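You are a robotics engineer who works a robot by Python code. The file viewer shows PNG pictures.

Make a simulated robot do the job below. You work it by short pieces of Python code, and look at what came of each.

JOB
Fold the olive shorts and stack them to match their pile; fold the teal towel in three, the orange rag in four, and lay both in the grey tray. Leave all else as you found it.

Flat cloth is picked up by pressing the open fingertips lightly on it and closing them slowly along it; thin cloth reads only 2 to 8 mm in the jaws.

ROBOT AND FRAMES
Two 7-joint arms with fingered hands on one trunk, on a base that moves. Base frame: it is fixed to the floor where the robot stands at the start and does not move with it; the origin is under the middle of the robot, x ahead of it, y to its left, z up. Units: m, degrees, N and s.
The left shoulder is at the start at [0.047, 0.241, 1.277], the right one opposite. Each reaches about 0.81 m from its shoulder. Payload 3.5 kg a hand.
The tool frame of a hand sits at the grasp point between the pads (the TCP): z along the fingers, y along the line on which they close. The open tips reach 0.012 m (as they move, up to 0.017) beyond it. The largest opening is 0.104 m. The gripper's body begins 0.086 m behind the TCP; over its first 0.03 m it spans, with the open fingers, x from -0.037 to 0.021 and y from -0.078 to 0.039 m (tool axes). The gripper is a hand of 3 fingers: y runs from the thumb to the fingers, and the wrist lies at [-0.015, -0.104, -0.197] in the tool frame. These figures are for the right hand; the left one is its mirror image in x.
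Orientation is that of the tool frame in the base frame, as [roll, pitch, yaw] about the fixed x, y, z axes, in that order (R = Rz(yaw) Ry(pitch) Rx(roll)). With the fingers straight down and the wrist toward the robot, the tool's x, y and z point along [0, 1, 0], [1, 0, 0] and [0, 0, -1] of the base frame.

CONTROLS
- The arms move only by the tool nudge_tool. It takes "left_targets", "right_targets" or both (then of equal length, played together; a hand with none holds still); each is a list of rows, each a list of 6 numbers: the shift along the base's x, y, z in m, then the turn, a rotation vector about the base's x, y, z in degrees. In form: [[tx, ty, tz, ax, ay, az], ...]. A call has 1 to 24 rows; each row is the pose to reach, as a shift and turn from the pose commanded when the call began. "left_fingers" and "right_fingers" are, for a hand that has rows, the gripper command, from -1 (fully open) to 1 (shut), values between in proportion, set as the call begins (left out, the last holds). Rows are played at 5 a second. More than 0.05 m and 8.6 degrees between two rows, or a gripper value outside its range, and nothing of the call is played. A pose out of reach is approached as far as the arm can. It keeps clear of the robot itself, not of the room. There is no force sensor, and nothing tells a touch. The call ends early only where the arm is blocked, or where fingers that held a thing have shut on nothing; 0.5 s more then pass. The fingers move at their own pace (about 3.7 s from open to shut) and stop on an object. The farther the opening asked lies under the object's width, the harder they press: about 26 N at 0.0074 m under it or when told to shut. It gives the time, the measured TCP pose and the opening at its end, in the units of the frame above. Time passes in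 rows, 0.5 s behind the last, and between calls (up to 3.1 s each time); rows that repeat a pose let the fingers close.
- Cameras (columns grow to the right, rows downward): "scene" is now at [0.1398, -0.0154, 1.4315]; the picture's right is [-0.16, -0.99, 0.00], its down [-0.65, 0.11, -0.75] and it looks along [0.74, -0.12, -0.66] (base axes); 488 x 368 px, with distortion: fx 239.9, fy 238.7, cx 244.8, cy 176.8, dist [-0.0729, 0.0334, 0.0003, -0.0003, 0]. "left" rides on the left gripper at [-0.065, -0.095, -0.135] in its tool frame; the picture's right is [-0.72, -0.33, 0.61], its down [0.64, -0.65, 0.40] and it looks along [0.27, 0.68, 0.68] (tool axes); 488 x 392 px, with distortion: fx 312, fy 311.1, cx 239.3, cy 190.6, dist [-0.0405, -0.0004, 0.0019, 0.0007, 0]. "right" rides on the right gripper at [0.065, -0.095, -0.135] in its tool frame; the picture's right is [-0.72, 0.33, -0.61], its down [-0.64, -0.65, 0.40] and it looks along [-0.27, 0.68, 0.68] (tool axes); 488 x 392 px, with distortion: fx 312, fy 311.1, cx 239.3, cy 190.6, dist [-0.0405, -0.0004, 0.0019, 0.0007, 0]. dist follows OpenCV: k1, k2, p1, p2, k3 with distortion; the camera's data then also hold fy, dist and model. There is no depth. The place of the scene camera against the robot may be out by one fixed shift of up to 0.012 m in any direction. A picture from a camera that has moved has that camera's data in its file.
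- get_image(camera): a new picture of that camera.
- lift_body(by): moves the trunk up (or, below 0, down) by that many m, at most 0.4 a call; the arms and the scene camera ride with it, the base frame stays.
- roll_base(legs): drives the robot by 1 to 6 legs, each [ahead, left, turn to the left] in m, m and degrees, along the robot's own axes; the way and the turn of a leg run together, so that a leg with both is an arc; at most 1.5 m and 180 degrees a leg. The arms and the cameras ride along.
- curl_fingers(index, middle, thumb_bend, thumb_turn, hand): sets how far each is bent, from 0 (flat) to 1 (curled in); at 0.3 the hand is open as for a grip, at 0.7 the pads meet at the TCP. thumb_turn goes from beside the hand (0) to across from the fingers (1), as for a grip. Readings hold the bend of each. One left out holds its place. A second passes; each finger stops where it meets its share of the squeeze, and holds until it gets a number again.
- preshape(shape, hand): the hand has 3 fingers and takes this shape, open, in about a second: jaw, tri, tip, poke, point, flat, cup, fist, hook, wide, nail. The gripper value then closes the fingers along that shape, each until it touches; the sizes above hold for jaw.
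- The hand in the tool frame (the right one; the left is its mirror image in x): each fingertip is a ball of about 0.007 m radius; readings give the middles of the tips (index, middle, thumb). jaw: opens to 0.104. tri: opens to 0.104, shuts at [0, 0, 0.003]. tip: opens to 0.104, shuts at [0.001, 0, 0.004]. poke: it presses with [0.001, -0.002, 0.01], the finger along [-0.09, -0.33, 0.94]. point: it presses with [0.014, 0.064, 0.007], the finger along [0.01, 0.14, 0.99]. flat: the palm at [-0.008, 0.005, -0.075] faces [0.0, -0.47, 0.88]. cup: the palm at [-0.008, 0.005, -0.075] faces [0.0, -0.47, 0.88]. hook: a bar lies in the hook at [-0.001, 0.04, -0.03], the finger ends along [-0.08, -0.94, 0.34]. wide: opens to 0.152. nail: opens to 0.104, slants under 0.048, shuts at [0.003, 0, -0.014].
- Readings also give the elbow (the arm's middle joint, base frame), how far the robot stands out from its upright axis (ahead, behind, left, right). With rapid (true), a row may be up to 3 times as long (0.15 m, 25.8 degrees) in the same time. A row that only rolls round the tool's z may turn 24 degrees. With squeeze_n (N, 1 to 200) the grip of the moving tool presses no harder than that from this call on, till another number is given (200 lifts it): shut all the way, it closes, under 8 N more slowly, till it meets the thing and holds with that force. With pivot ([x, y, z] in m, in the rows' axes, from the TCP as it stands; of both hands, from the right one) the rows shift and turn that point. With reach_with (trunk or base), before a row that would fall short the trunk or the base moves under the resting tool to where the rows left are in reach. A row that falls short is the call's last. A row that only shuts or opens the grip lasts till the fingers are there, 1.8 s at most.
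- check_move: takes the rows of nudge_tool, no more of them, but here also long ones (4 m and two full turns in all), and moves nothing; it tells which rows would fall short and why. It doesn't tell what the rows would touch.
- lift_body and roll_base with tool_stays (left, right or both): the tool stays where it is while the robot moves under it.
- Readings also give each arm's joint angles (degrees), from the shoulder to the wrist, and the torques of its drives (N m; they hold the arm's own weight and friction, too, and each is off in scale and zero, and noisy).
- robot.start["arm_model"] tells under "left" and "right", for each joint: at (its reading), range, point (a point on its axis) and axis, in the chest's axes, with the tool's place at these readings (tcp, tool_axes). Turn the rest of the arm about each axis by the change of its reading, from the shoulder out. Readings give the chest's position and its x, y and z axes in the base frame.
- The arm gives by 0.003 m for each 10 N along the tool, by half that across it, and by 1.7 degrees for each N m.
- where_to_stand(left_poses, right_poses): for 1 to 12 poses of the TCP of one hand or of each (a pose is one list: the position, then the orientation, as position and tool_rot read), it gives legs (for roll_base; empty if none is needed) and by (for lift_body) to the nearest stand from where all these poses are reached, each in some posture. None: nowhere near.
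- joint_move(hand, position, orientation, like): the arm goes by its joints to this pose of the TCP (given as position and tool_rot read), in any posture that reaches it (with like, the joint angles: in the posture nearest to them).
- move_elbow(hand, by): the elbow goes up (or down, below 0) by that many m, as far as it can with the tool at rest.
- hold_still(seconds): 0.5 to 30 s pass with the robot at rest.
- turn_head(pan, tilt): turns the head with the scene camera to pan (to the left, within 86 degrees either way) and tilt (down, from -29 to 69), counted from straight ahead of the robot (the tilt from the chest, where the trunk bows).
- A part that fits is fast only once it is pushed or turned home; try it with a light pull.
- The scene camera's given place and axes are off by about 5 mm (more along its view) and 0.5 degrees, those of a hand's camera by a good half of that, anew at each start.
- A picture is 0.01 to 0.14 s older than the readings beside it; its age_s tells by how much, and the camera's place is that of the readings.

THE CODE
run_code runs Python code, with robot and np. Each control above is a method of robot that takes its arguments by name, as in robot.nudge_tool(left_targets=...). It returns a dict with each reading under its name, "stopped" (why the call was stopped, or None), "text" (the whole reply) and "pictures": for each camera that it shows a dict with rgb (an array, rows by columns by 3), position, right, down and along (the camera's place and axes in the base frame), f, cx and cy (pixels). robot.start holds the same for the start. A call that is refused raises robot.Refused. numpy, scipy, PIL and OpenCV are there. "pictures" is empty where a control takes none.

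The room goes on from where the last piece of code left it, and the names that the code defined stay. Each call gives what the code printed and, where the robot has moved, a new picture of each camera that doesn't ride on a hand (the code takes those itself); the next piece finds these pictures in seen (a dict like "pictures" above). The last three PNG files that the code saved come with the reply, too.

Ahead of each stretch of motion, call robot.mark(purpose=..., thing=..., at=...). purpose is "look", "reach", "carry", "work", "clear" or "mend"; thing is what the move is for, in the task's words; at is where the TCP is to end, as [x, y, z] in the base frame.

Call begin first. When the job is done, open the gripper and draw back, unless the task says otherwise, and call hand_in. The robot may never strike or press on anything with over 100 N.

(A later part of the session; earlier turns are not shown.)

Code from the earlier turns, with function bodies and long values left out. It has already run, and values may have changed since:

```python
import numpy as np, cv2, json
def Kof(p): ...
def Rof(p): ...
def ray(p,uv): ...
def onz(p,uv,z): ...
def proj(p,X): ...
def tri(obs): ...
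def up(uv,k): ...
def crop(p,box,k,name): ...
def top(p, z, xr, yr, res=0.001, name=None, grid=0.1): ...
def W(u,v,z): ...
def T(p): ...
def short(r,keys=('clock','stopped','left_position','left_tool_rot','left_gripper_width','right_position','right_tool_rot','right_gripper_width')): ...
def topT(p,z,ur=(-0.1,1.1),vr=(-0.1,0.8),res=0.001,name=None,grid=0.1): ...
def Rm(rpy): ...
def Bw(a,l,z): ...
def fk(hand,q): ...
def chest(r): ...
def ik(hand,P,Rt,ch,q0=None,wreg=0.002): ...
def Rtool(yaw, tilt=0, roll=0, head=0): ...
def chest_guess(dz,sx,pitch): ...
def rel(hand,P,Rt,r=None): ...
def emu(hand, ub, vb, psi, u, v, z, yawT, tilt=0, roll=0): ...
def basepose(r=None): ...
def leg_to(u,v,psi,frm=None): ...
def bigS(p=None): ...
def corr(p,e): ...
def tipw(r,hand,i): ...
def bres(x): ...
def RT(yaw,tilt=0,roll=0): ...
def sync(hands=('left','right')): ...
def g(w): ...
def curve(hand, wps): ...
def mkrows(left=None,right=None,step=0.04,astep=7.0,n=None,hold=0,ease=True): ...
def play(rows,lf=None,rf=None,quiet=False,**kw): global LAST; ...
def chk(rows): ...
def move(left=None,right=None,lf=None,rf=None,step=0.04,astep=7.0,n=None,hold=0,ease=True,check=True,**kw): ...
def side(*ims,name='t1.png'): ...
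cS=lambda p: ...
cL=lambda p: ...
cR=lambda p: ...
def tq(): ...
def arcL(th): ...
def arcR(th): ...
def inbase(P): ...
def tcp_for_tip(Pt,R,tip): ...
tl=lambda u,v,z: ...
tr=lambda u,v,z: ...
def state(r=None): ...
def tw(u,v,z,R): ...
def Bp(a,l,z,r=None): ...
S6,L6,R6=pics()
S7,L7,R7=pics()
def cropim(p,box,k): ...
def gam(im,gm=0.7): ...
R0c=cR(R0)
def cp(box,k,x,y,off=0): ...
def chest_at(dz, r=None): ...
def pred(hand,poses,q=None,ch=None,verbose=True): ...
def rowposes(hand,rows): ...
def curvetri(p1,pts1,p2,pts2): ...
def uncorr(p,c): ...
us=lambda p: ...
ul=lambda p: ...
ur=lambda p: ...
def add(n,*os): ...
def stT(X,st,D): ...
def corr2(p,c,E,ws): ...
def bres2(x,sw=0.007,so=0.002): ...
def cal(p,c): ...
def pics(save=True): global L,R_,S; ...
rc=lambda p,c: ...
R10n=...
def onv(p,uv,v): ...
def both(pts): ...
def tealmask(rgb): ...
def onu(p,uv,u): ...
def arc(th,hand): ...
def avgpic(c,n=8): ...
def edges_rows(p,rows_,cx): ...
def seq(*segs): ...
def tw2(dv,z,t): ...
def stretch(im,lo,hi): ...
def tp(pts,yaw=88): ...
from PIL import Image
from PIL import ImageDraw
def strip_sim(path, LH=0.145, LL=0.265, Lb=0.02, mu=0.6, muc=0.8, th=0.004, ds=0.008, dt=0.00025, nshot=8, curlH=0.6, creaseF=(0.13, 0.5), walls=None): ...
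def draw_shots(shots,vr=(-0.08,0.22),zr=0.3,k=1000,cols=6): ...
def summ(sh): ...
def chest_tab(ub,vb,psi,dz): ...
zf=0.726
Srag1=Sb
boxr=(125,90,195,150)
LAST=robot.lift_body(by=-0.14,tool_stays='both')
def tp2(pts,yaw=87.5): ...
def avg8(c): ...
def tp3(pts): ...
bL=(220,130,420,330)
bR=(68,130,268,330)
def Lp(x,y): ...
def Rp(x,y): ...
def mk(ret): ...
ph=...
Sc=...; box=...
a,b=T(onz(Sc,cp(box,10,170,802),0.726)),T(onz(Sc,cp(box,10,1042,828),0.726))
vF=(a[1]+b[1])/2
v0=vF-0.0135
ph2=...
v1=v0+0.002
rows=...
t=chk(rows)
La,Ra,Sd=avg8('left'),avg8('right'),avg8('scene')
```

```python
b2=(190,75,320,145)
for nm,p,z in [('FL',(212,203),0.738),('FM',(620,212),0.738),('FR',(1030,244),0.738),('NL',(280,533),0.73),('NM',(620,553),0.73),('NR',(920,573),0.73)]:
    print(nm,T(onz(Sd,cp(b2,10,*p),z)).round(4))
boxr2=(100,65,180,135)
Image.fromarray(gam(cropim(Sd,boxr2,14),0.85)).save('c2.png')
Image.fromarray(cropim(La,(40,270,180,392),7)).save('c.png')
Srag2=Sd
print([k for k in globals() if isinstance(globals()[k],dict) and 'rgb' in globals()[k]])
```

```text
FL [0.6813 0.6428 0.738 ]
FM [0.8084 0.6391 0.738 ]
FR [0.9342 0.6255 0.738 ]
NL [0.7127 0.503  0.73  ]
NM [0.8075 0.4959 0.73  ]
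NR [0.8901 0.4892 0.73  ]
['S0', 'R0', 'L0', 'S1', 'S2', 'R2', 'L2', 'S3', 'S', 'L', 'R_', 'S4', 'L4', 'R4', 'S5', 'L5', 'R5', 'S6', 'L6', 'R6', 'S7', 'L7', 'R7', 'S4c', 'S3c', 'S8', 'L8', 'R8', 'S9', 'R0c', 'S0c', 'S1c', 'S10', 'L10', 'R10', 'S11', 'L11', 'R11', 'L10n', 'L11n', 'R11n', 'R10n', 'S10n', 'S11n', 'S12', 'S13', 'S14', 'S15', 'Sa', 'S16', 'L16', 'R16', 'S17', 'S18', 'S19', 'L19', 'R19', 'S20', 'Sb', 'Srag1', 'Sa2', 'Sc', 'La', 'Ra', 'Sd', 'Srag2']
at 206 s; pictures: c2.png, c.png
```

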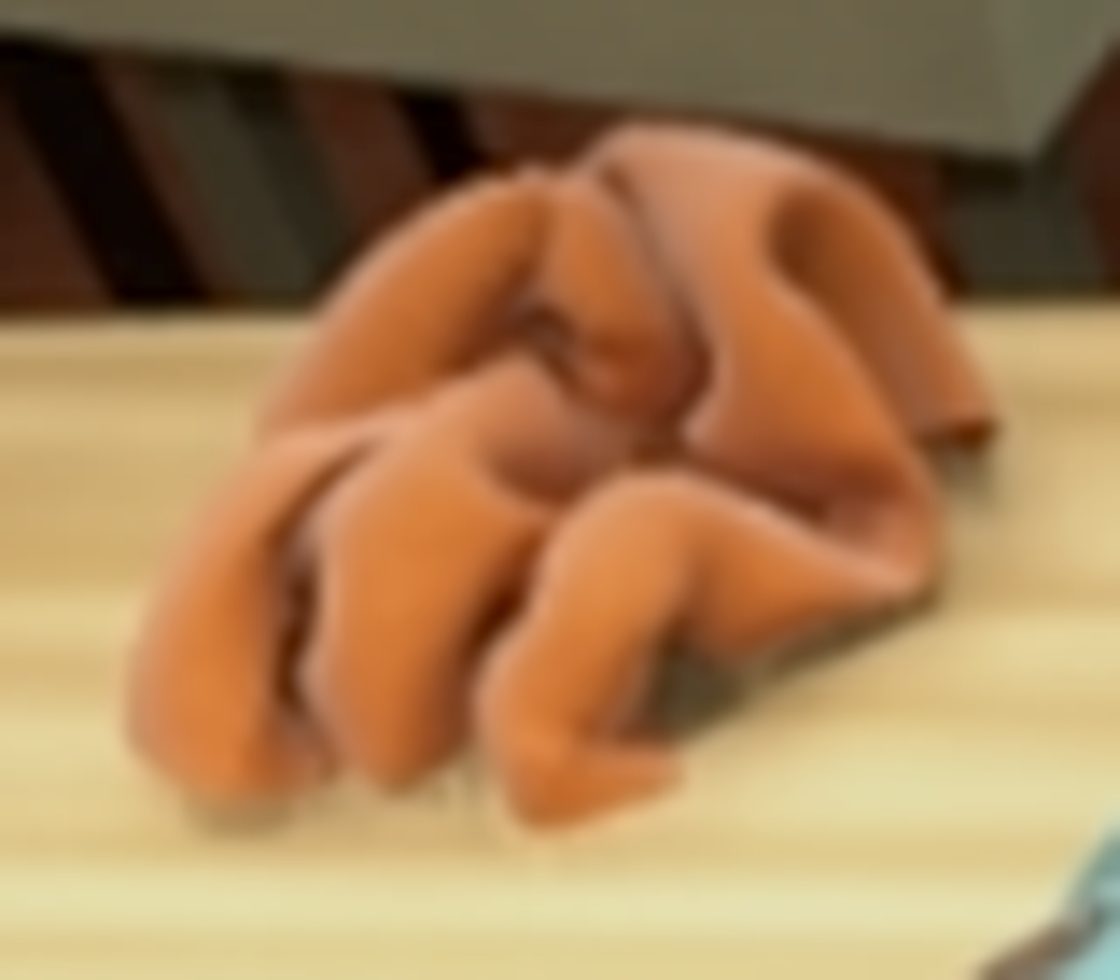

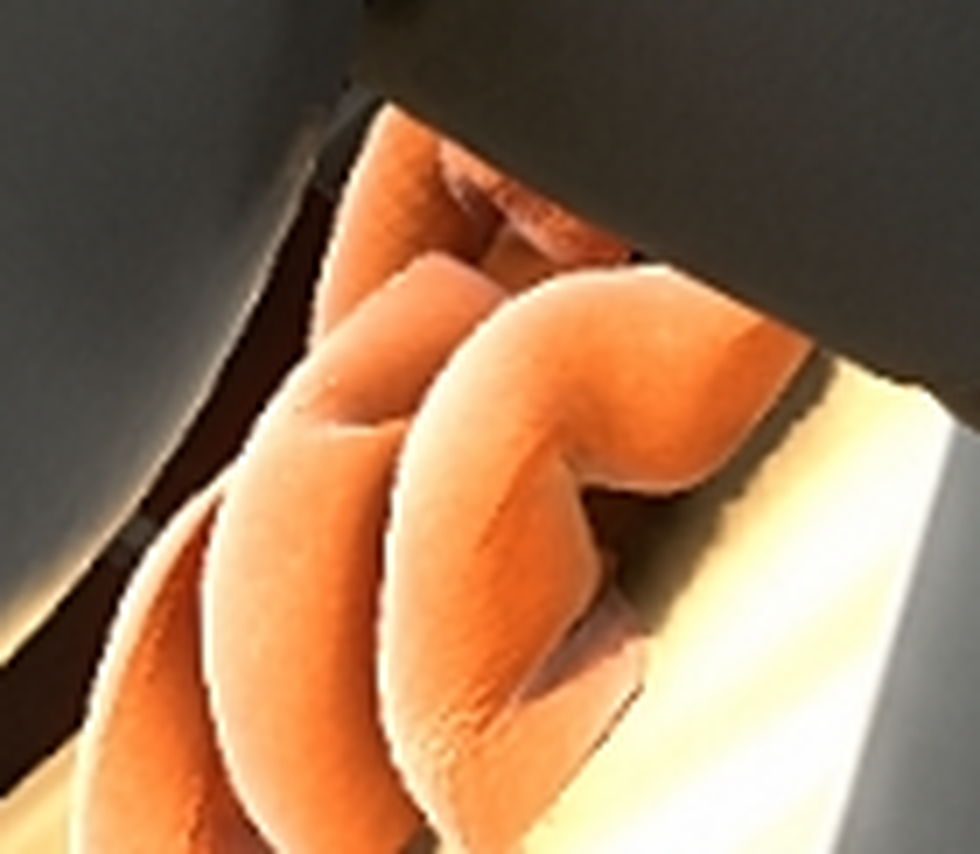

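```python
Prag=W(0.46,0.61,0.75)
cands=[]
for k in [k for k in list(globals()) if isinstance(globals()[k],dict) and 'rgb' in globals()[k]]:
    p=globals()[k]
    try:
        uv=proj(p,Prag)[0]
    except Exception as e: continue
    im=p['rgb'].astype(float); H_,W_=im.shape[:2]
    if not(0<uv[0]<W_ and 0<uv[1]<H_): continue
    d=np.linalg.norm(Prag-p['position']); r=int(p['f']*0.15/d*1.2)
    x0,y0=int(uv[0])-r,int(uv[1])-r
    sub=im[max(0,y0):y0+2*r,max(0,x0):x0+2*r]
    n=((sub[...,0]>1.5*sub[...,1])&(sub[...,0]>130)).sum()
    cands.append((k,T(p['position']).round(2),round(d,2),n,(x0,y0,x0+2*r,y0+2*r)))
for c in cands: print(c)
```

```text
('S0', array([-0.33,  0.95,  1.43]), np.float64(1.1), np.int64(550), (211, 124, 289, 202))
('R0', array([-0.17,  0.65,  1.05]), np.float64(0.7), np.int64(1392), (134, -67, 294, 93))
('S1', array([-0.39,  0.9 ,  1.43]), np.float64(1.13), np.int64(1091), (10, 178, 86, 254))
('L2', array([-0.18,  0.14,  1.06]), np.float64(0.85), np.int64(0), (31, 129, 161, 259))
('S3', array([-0.35,  0.08,  1.41]), np.float64(1.17), np.int64(792), (84, 74, 156, 146))
('S', array([0.79, 0.01, 1.2 ]), np.float64(0.82), np.int64(1567), (84, 46, 188, 150))
('L', array([0.77, 0.31, 0.84]), np.float64(0.44), np.int64(4194), (-19, 198, 235, 452))
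('S4', array([-0.13,  0.22,  1.41]), np.float64(0.97), np.int64(1061), (119, 95, 207, 183))
('L4', array([0.03, 0.3 , 1.06]), np.float64(0.61), np.int64(368), (74, 89, 256, 271))
('S5', array([-0.12,  0.21,  1.42]), np.float64(0.97), np.int64(1080), (119, 96, 207, 184))
('L5', array([0.07, 0.4 , 0.89]), np.float64(0.47), np.int64(1161), (-25, 22, 215, 262))
('S6', array([-0.1 ,  0.22,  1.34]), np.float64(0.91), np.int64(1215), (109, 84, 203, 178))
('L6', array([0.08, 0.44, 1.05]), np.float64(0.51), np.int64(3150), (129, 57, 347, 275))
('S7', array([ 0.47, -0.2 ,  1.34]), np.float64(1.0), np.int64(959), (202, 53, 288, 139))
('R7', array([0.66, 0.01, 1.05]), np.float64(0.7), np.int64(2336), (69, -76, 229, 84))
('S4c', array([-0.12,  0.21,  1.42]), np.float64(0.97), np.int64(1061), (119, 96, 207, 184))
('S3c', array([-0.35,  0.08,  1.42]), np.float64(1.17), np.int64(792), (84, 75, 156, 147))
('S8', array([ 0.82, -0.23,  1.34]), np.float64(1.09), np.int64(823), (122, 52, 200, 130))
('L8', array([0.79, 0.18, 1.15]), np.float64(0.68), np.int64(387), (154, 226, 320, 392))
('S9', array([ 0.82, -0.23,  1.35]), np.float64(1.09), np.int64(823), (122, 52, 200, 130))
('R0c', array([-0.18,  0.65,  1.05]), np.float64(0.71), np.int64(1392), (134, -68, 292, 90))
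('S0c', array([-0.33,  0.95,  1.44]), np.float64(1.1), np.int64(550), (211, 125, 289, 203))
('S1c', array([-0.39,  0.89,  1.44]), np.float64(1.13), np.int64(1091), (10, 179, 86, 255))
('S10', array([ 0.18, -0.07,  1.34]), np.float64(0.95), np.int64(1105), (278, 74, 368, 164))
('R10', array([0.33, 0.11, 1.02]), np.float64(0.58), np.int64(2752), (127, 91, 319, 283))
('S11', array([0.18, 0.04, 1.12]), np.float64(0.73), np.int64(1219), (295, 23, 411, 139))
('R11', array([0.23, 0.39, 0.96]), np.float64(0.38), np.int64(5944), (164, 231, 458, 525))
('R11n', array([0.23, 0.4 , 0.96]), np.float64(0.38), np.int64(5944), (162, 233, 460, 531))
('R10n', array([0.33, 0.12, 1.02]), np.float64(0.57), np.int64(2752), (125, 90, 319, 284))
('S10n', array([ 0.18, -0.08,  1.34]), np.float64(0.95), np.int64(1105), (278, 71, 368, 161))
('S11n', array([0.18, 0.03, 1.11]), np.float64(0.74), np.int64(1219), (294, 20, 410, 136))
('S12', array([ 0.18, -0.08,  1.34]), np.float64(0.95), np.int64(1099), (277, 71, 367, 161))
('S13', array([ 0.18, -0.08,  1.34]), np.float64(0.95), np.int64(1029), (277, 71, 367, 161))
('S14', array([ 0.18, -0.08,  1.34]), np.float64(0.95), np.int64(1068), (277, 71, 367, 161))
('S15', array([ 0.18, -0.08,  1.34]), np.float64(0.95), np.int64(1113), (277, 71, 367, 161))
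('Sa', array([ 0.18, -0.08,  1.34]), np.float64(0.95), np.int64(69), (277, 71, 367, 161))
('S16', array([ 0.18, -0.08,  1.34]), np.float64(0.95), np.int64(1108), (277, 71, 367, 161))
('R16', array([0.23, 0.05, 0.96]), np.float64(0.64), np.int64(981), (231, 41, 405, 215))
('S17', array([ 0.18, -0.08,  1.34]), np.float64(0.95), np.int64(640), (277, 72, 367, 162))
('S18', array([ 0.18, -0.08,  1.34]), np.float64(0.95), np.int64(1104), (277, 71, 367, 161))
('S19', array([ 0.18, -0.08,  1.34]), np.float64(0.95), np.int64(1122), (277, 71, 367, 161))
('R19', array([0.23, 0.09, 0.96]), np.float64(0.61), np.int64(538), (228, 45, 412, 229))
('S20', array([ 0.18, -0.08,  1.34]), np.float64(0.95), np.int64(1103), (277, 72, 367, 162))
('Sb', array([ 0.79, -0.05,  1.34]), np.float64(0.95), np.int64(1091), (110, 75, 200, 165))
('Srag1', array([ 0.79, -0.05,  1.34]), np.float64(0.95), np.int64(1091), (110, 75, 200, 165))
('Sa2', array([ 0.79, -0.04,  1.42]), np.float64(0.99), np.int64(0), (117, 93, 203, 179))
('Sc', array([0.79, 0.01, 1.2 ]), np.float64(0.82), np.int64(157), (84, 46, 188, 150))
('La', array([0.77, 0.31, 0.84]), np.float64(0.44), np.int64(3915), (-19, 198, 235, 452))
('Sd', array([0.79, 0.01, 1.2 ]), np.float64(0.82), np.int64(1565), (84, 46, 188, 150))
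('Srag2', array([0.79, 0.01, 1.2 ]), np.float64(0.82), np.int64(1565), (84, 46, 188, 150))
at 206 s; pictures: none, as the robot has not moved
```

```python
def ragcrop(k,size=660,sh=0.85):
    p=globals()[k]; uv=proj(p,Prag)[0]; d=np.linalg.norm(Prag-p['position']); r=int(p['f']*0.15/d*sh*1.1)
    bx=(int(uv[0])-r,int(uv[1])-r,int(uv[0])+r,int(uv[1])+r)
    im=Image.fromarray(np.clip(p['rgb'],0,255).astype(np.uint8)).crop(bx).resize((size,size),Image.LANCZOS)
    ImageDraw.Draw(im).text((5,5),k+' '+str(T(p['position']).round(2)),fill='cyan'); return im,bx
def sheet(keys,name,size=660):
    ims=[ragcrop(k,size) for k in keys]; W_=3; Hh=(len(ims)+2)//3
    out=Image.new('RGB',(size*W_,size*Hh))
    for i,(im,bx) in enumerate(ims): out.paste(im,((i%3)*size,(i//3)*size))
    out.save(name); return {k:bx for k,(im,bx) in zip(keys,ims)}
BX=sheet(['R0c','S1c','L6','R11n','R10n','R7'],'c.png'); print(BX)
```

```text
{'R0c': (152, -50, 274, 72), 'S1c': (19, 188, 77, 246), 'L6': (153, 81, 323, 251), 'R11n': (195, 266, 427, 498), 'R10n': (146, 111, 298, 263), 'R7': (87, -58, 211, 66)}
at 206 s; pictures: c.png
```

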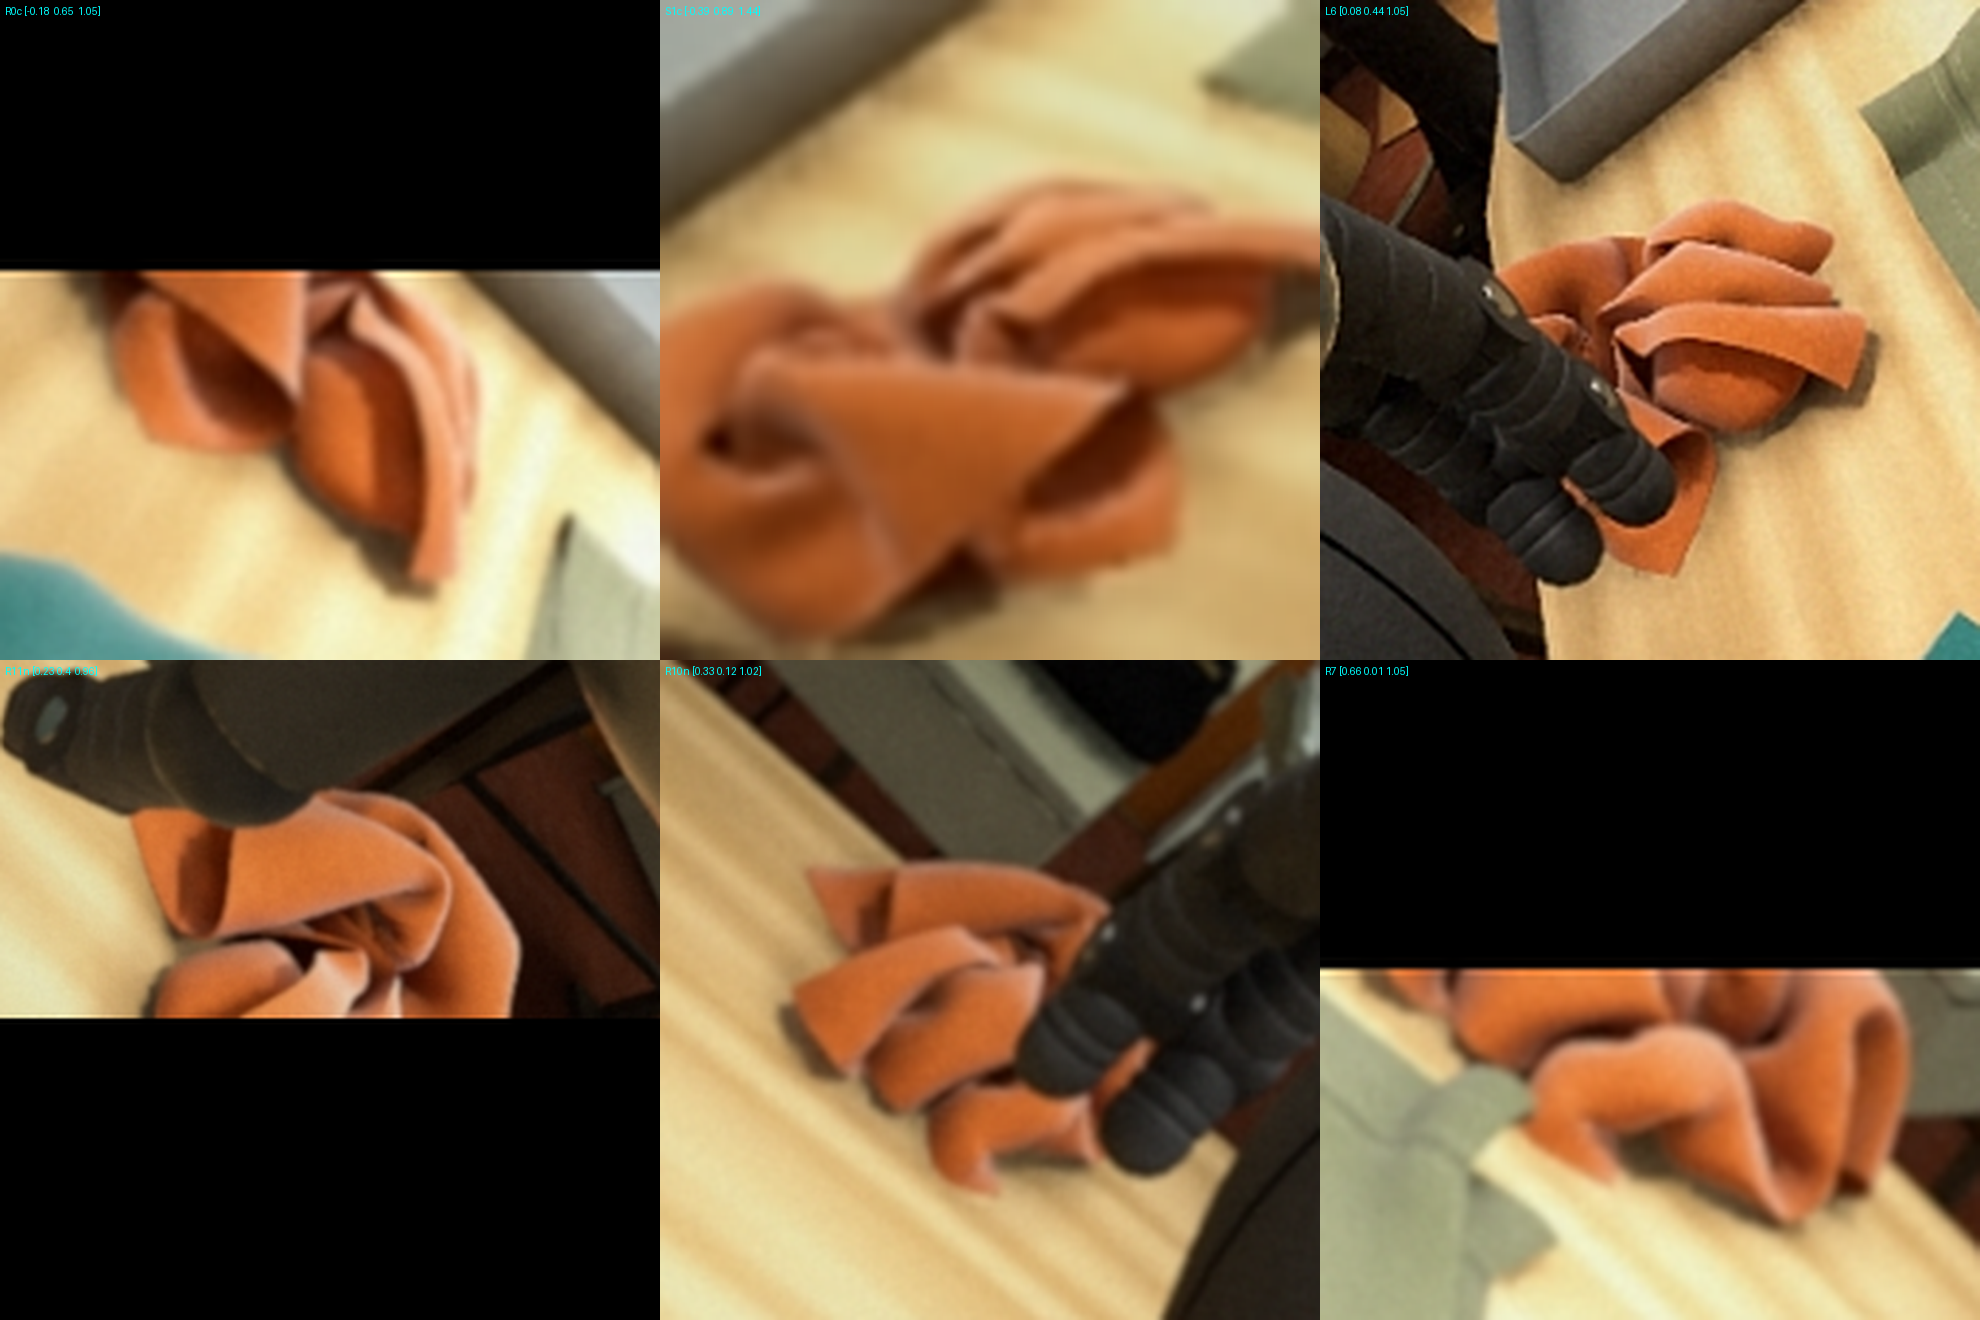

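```python
def sp(k,x,y,i,size=660):
    bx=BX[k]; s=(bx[2]-bx[0])/size; return (bx[0]+(x-(i%3)*size+.5)*s-.5,bx[1]+(y-(i//3)*size+.5)*s-.5)
def tt(obs):
    X,e=tri(obs); return T(X).round(4),e
print('A',tt([(R0c,sp('R0c',418,582,0)),(L6,sp('L6',1848,390,2)),(R10n,sp('R10n',792,992,4))]))
print('A2',tt([(L6,sp('L6',1866,318,2)),(R10n,sp('R10n',848,1075,4))]))
print('B',tt([(R10n,sp('R10n',996,1192,4)),(R7,sp('R7',1620,1183,5)),(La,cp((40,270,180,392),7,642,685)),(Srag2,cp(boxr2,14,682,778))]))
print('C',tt([(R0c,sp('R0c',152,441,0)),(L6,sp('L6',1674,574,2)),(R10n,sp('R10n',810,872,4))]))
print('D',tt([(R7,sp('R7',1872,1188,5)),(Srag2,cp(boxr2,14,995,432)),(Srag1,cp(boxr,16,932,438))]))
off=0.786-0.44
for zz in (0.88,0.92):
    pl=[(W(0.33+off,0.45,zz),RT(62,10))]; pr=[(W(0.56+off,0.45,zz),RT(118,10))]
    rows=mkrows(left=pl,right=pr)
    for h in ('left','right'): pred(h,rowposes(h,rows))
```

```text
A (array([0.388 , 0.5446, 0.7319]), [0.0032, 0.004, 0.002])
A2 (array([0.424 , 0.5338, 0.7224]), [0.0023, 0.0023])
B (array([0.503 , 0.5435, 0.7212]), [0.002, 0.0019, 0.0007, 0.0011])
C (array([0.371 , 0.6446, 0.7196]), [0.0029, 0.0036, 0.002])
D (array([0.5543, 0.6414, 0.7385]), [0.0011, 0.0013, 0.0002])
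left end q [ 73.  28. -45.  98.  45. -75.  20.] maxerr 0.0 elbow end [0.422 0.157 0.933] lowest [0.467 0.103 0.841]
right end q [ 69.  27. -38.  99.  43. -78.  17.] maxerr 0.0 elbow end [1.146 0.155 0.918] lowest [1.109 0.085 0.826]
left end q [ 76.  26. -41.  98.  47. -81.  19.] maxerr 0.0 elbow end [0.43  0.168 0.948] lowest [0.467 0.104 0.843]
right end q [ 73.  25. -36.  98.  44. -84.  16.] maxerr 0.0 elbow end [1.138 0.168 0.934] lowest [1.109 0.086 0.827]
at 206 s; pictures: none, as the robot has not moved
```

```python
robot.mark(purpose='reach',thing='orange rag',at=[float(x) for x in W(0.445,0.455,0.87)])
move(left=[(W(0.70,0.455,0.82),RT(80,25)),(W(0.335+off,0.445,0.875),RT(62,10))],right=[(W(0.90,0.45,0.82),RT(96,25)),(W(0.555+off,0.445,0.875),RT(118,10))],lf=g(0.045),rf=g(0.045))
el=[T(np.array(LAST[h+'_elbow'])) for h in ('left','right')]
if min(e[2] for e in el)>0.88:
    LAST=robot.roll_base(legs=[leg_to(0.44,-0.195,90)]); print(LAST['stopped']); sync(); state(); print(basepose())
La,Ra,Sd=avg8('left'),avg8('right'),avg8('scene'); pics(); bigS()
```

```text
t 208.2 stopped None
left T [0.6809 0.4449 0.8746] err [-0.1 -0.2 -0.4] rot [170.0, 0.2, 164.1] w 0.0437 q [71.8, 28.1, -45.0, 99.0, 44.4, -74.7, 21.2]
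right T [0.9008 0.4446 0.8754] err [-0.1 -0.5  0.4] rot [169.8, 0.1, -139.7] w 0.0445 q [67.6, 26.0, -38.2, 100.2, 41.6, -78.3, 17.3]
elbows [0.422 0.155 0.929] [1.143 0.152 0.912]
None
t 210.5 stopped None
left T [0.3399 0.4519 0.8745] err [0. 0. 0.] rot [170.0, 0.2, 163.9] w 0.0437 q [71.8, 28.1, -45.0, 99.1, 44.3, -74.7, 21.4]
right T [0.5598 0.4504 0.8754] err [0. 0. 0.] rot [169.7, 0.1, -140.1] w 0.0445 q [67.6, 26.0, -38.2, 100.3, 41.4, -78.3, 17.5]
elbows [0.079 0.163 0.929] [0.801 0.156 0.912]
(np.float64(0.44047196296879565), np.float64(-0.19437237416468398), np.float64(90.5))
noise 4.122565937077106
noise 6.715379149607773
noise 1.051291972687133
at 211 s; pictures: scene, h.png, s1.png
```

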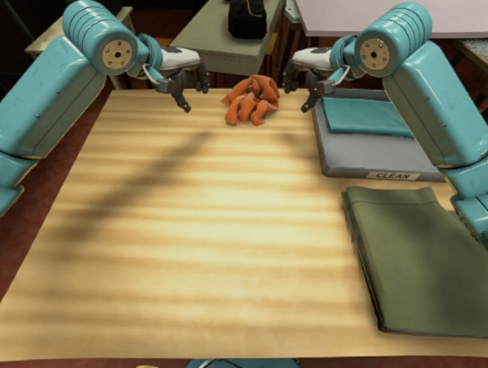

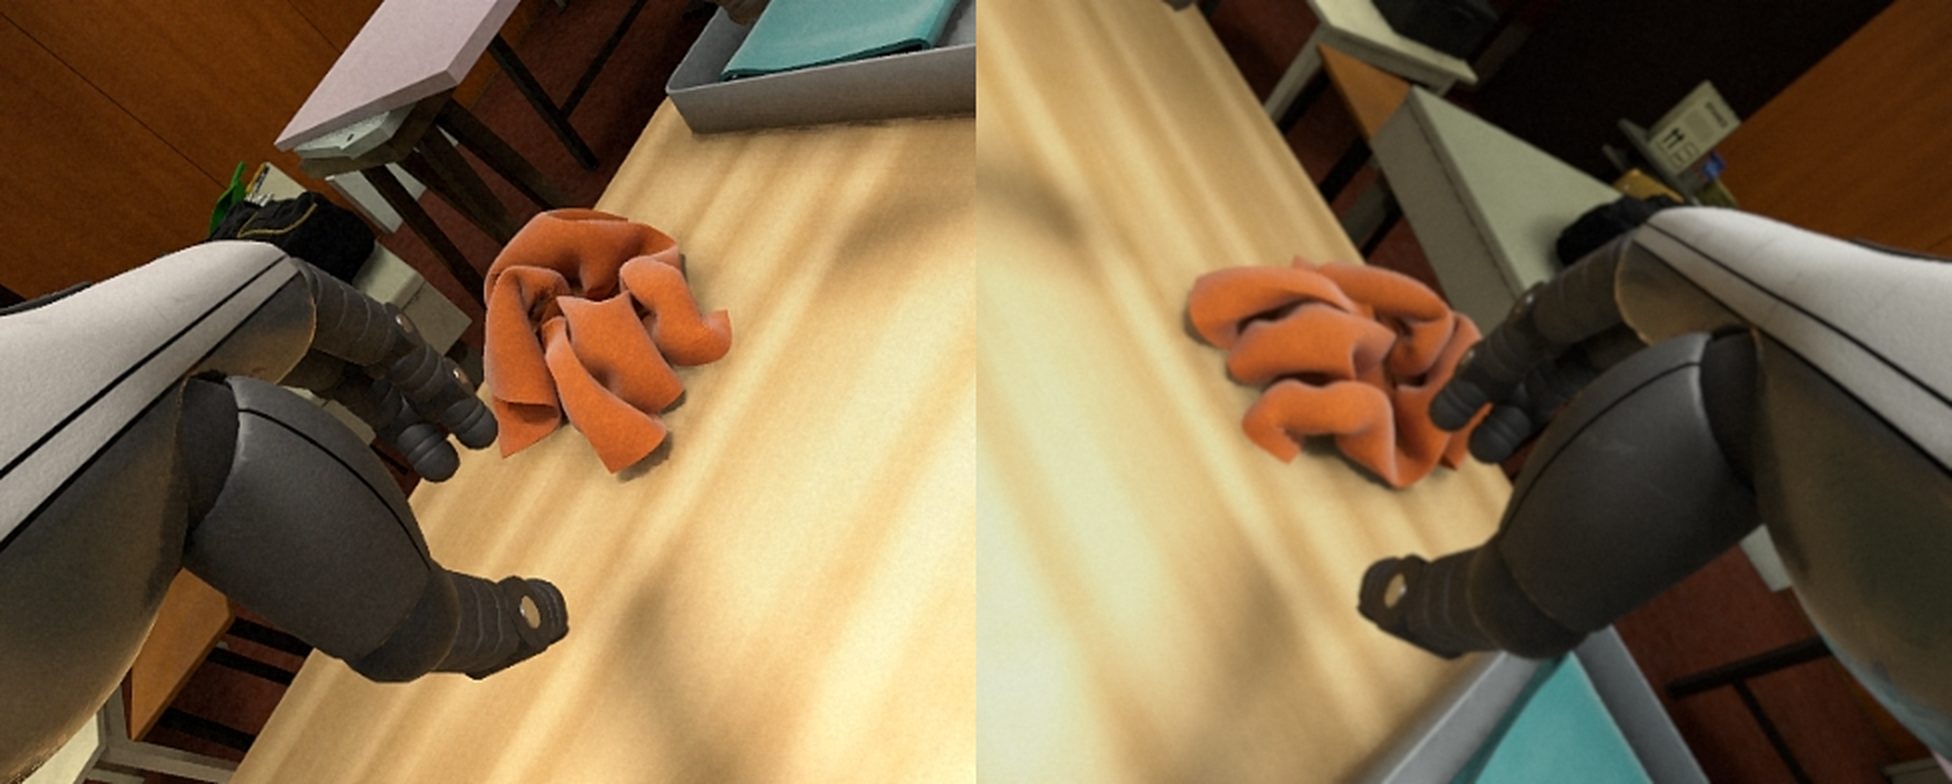

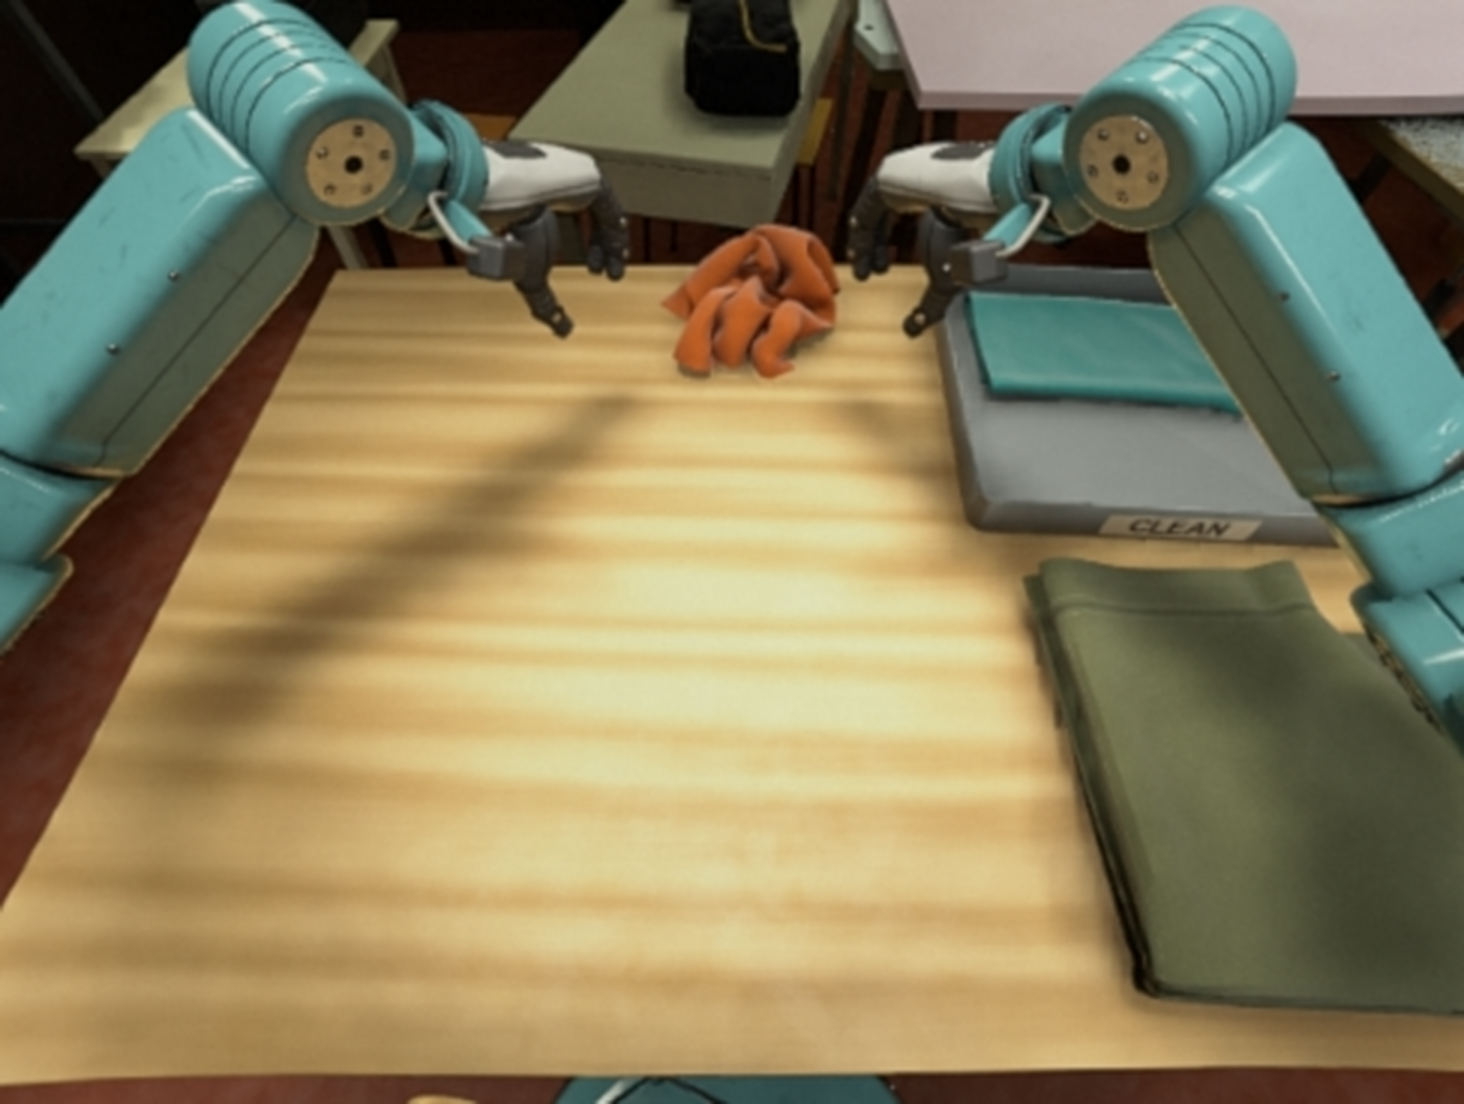

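```python
L21,R21,S21=La,Ra,Sd
bL=(230,95,380,245); bR=(95,110,245,260)
side(gam(cropim(L21,bL,7),0.8),gam(cropim(R21,bR,7),0.8),name='c.png')
Image.fromarray(gam(cropim(S21,(212,65,292,135),14),0.85)).save('c2.png')
Image.fromarray(gam(cropim(L21,(340,0,488,60),10),0.7)).save('c3.png')
print(T(L21['position']),T(R21['position']))
```

```text
[0.34449733 0.31774749 0.99082358] [0.55791917 0.31677773 0.9884068 ]
at 211 s; pictures: c2.png, c3.png
```

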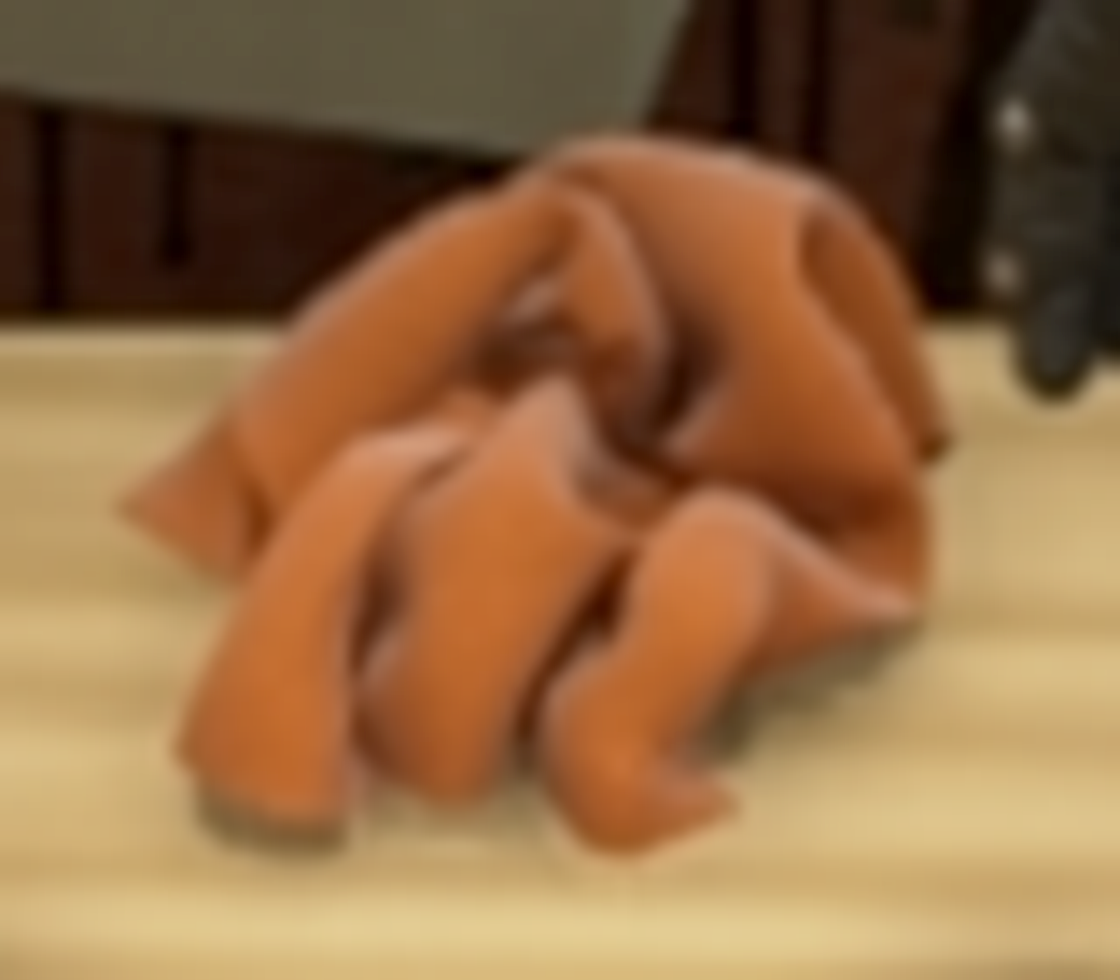

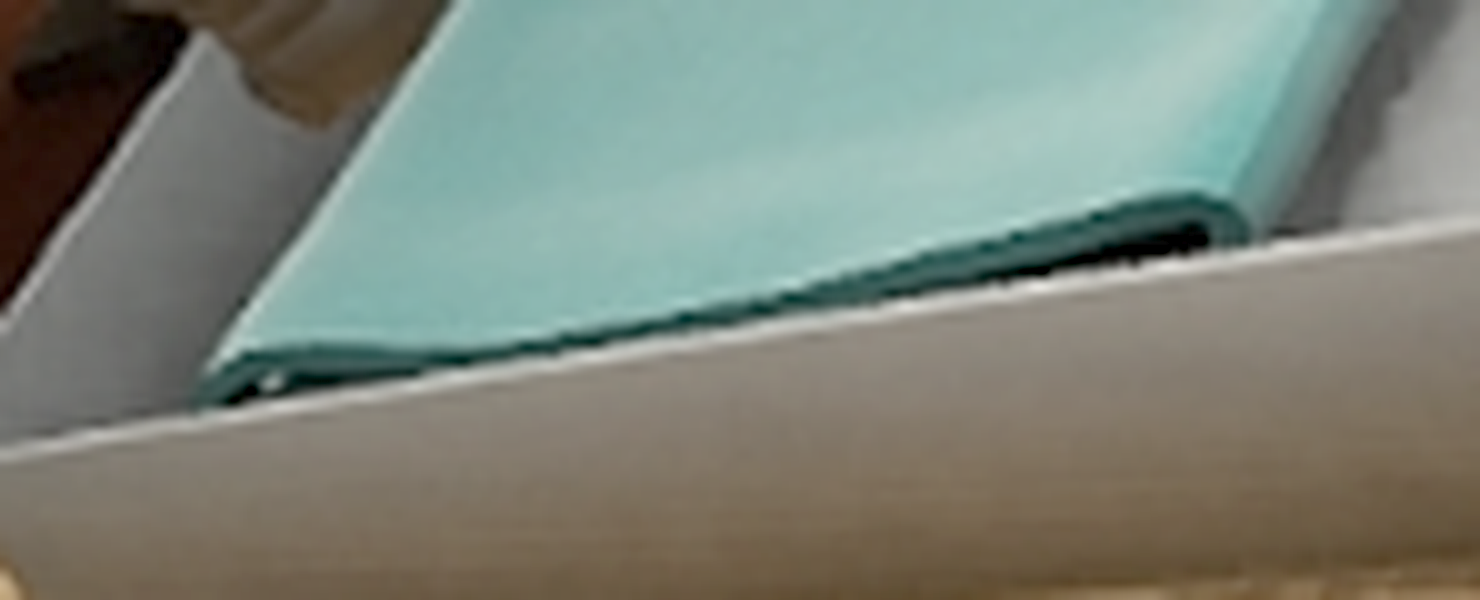

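```python
import cv2
def virt(p,target,half=0.11,size=900):
    o=np.array(p['position']); a=target-o; d=np.linalg.norm(a); a/=d
    r=np.cross(a,[0,0,1.]); r/=np.linalg.norm(r); dn=np.cross(a,r); f=size/2/(half/d)
    xs,ys=np.meshgrid(np.arange(size),np.arange(size))
    X=o+a+((xs.ravel()-size/2)/f)[:,None]*r+((ys.ravel()-size/2)/f)[:,None]*dn
    uv=proj(p,X).astype(np.float32)
    im=cv2.remap(p['rgb'],uv[:,0].reshape(size,size),uv[:,1].reshape(size,size),cv2.INTER_CUBIC)
    def back(x,y,off=0): return tuple(proj(p,o+a+(x-off-size/2)/f*r+(y-size/2)/f*dn)[0])
    def fwd(P):
        c=np.array(P)-o; return (size/2+f*(c@r)/(c@a),size/2+f*(c@dn)/(c@a))
    return im,back,fwd
tg=W(0.455,0.585,0.745)
iL,kL,fL=virt(L21,tg); iR,kR,fR=virt(R21,tg)
side(gam(iL,0.8),gam(iR,0.8),name='c.png')
```

```text
at 211 s; pictures: c.png
```

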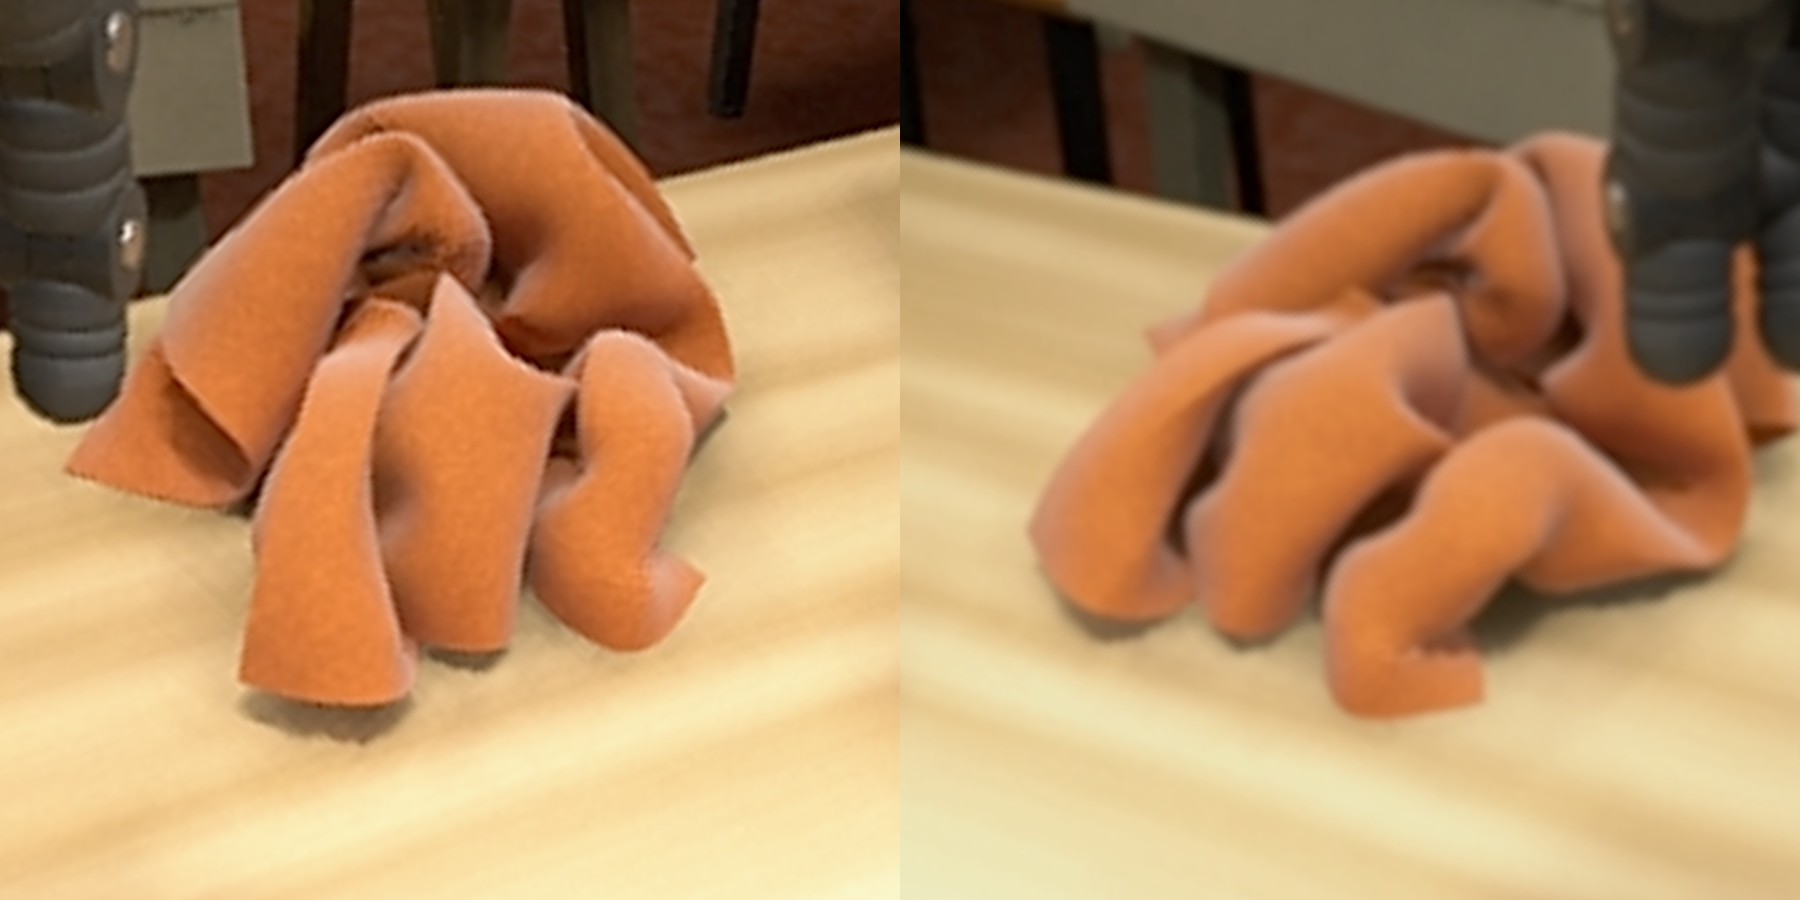

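```python
bs=(212,65,292,135)
for nm,a,b,c in [('A',(240,682),(1030,528),(178,748)),('A2',(395,700),(1140,620),(325,825)),('Btip',(705,577),(1484,698),(738,803)),('Bbase',(630,650),(1360,715),(615,855)),('Bin',(660,548),(1478,655),None),('Rtop',(615,332),(1520,420),(715,488)),('mid',(470,650),(1245,640),(445,803)),('midtop',(443,275),(1450,297),(560,375)),('C',(66,468),(1147,333),(118,510)),('tongue',(350,350),(1260,320),None),('Bleft',(535,560),(1325,600),None),('rightv',(728,385),(1715,565),(915,608))]:
    obs=[(L21,kL(*a)),(R21,kR(*b,900))]+([(S21,cp(bs,14,*c))] if c else [])
    print(nm,tt(obs), tt(obs[:2])[0])
```

```text
A (array([0.3888, 0.5427, 0.7349]), [0.0011, 0.0009, 0.0018]) [0.3882 0.5431 0.7332]
A2 (array([0.4203, 0.5349, 0.7222]), [0.0006, 0.0009, 0.0014]) [0.4209 0.5349 0.7215]
Btip (array([0.5042, 0.5411, 0.723 ]), [0.0003, 0.001, 0.0009]) [0.5043 0.5412 0.7221]
Bbase (array([0.4786, 0.5303, 0.7184]), [0.0004, 0.0011, 0.0009]) [0.4786 0.5305 0.7175]
Bin (array([0.499 , 0.5541, 0.7218]), [0.0011, 0.0011]) [0.499  0.5541 0.7218]
Rtop (array([0.4976, 0.5828, 0.7701]), [0.0005, 0.0013, 0.0013]) [0.4972 0.5825 0.7696]
mid (array([0.444 , 0.5443, 0.7181]), [0.0009, 0.0029, 0.0021]) [0.444  0.5447 0.7161]
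midtop (array([0.4677, 0.6208, 0.7708]), [0.0001, 0.0004, 0.0005]) [0.4679 0.6207 0.7706]
C (array([0.3692, 0.6418, 0.7207]), [0.0011, 0.001, 0.0003]) [0.369  0.6419 0.7207]
tongue (array([0.4318, 0.5873, 0.7785]), [0.0017, 0.0017]) [0.4318 0.5873 0.7785]
Bleft (array([0.463 , 0.5499, 0.7328]), [0.0026, 0.0026]) [0.463  0.5499 0.7328]
rightv (array([0.5448, 0.6002, 0.7261]), [0.0011, 0.002, 0.0009]) [0.5449 0.6002 0.7255]
at 211 s; pictures: none, as the robot has not moved
```

```python
iL6,kL6,fL6=virt(L6,W(0.42,0.57,0.745),half=0.08); iL2,kL2,fL2=virt(L21,W(0.42,0.57,0.745),half=0.08)
side(gam(iL6,0.8),gam(iL2,0.8),name='c.png')
print(LAST['left_fingertips'],LAST['right_fingertips'])
```

```text
[[-0.006, 0.0292, 0.0042], [0.0115, 0.0292, 0.004], [-0.0001, -0.0314, 0.0025]] [[0.0066, 0.0289, 0.0037], [-0.0103, 0.0295, 0.0042], [-0.0007, -0.0303, 0.0025]]
at 211 s; pictures: c.png
```

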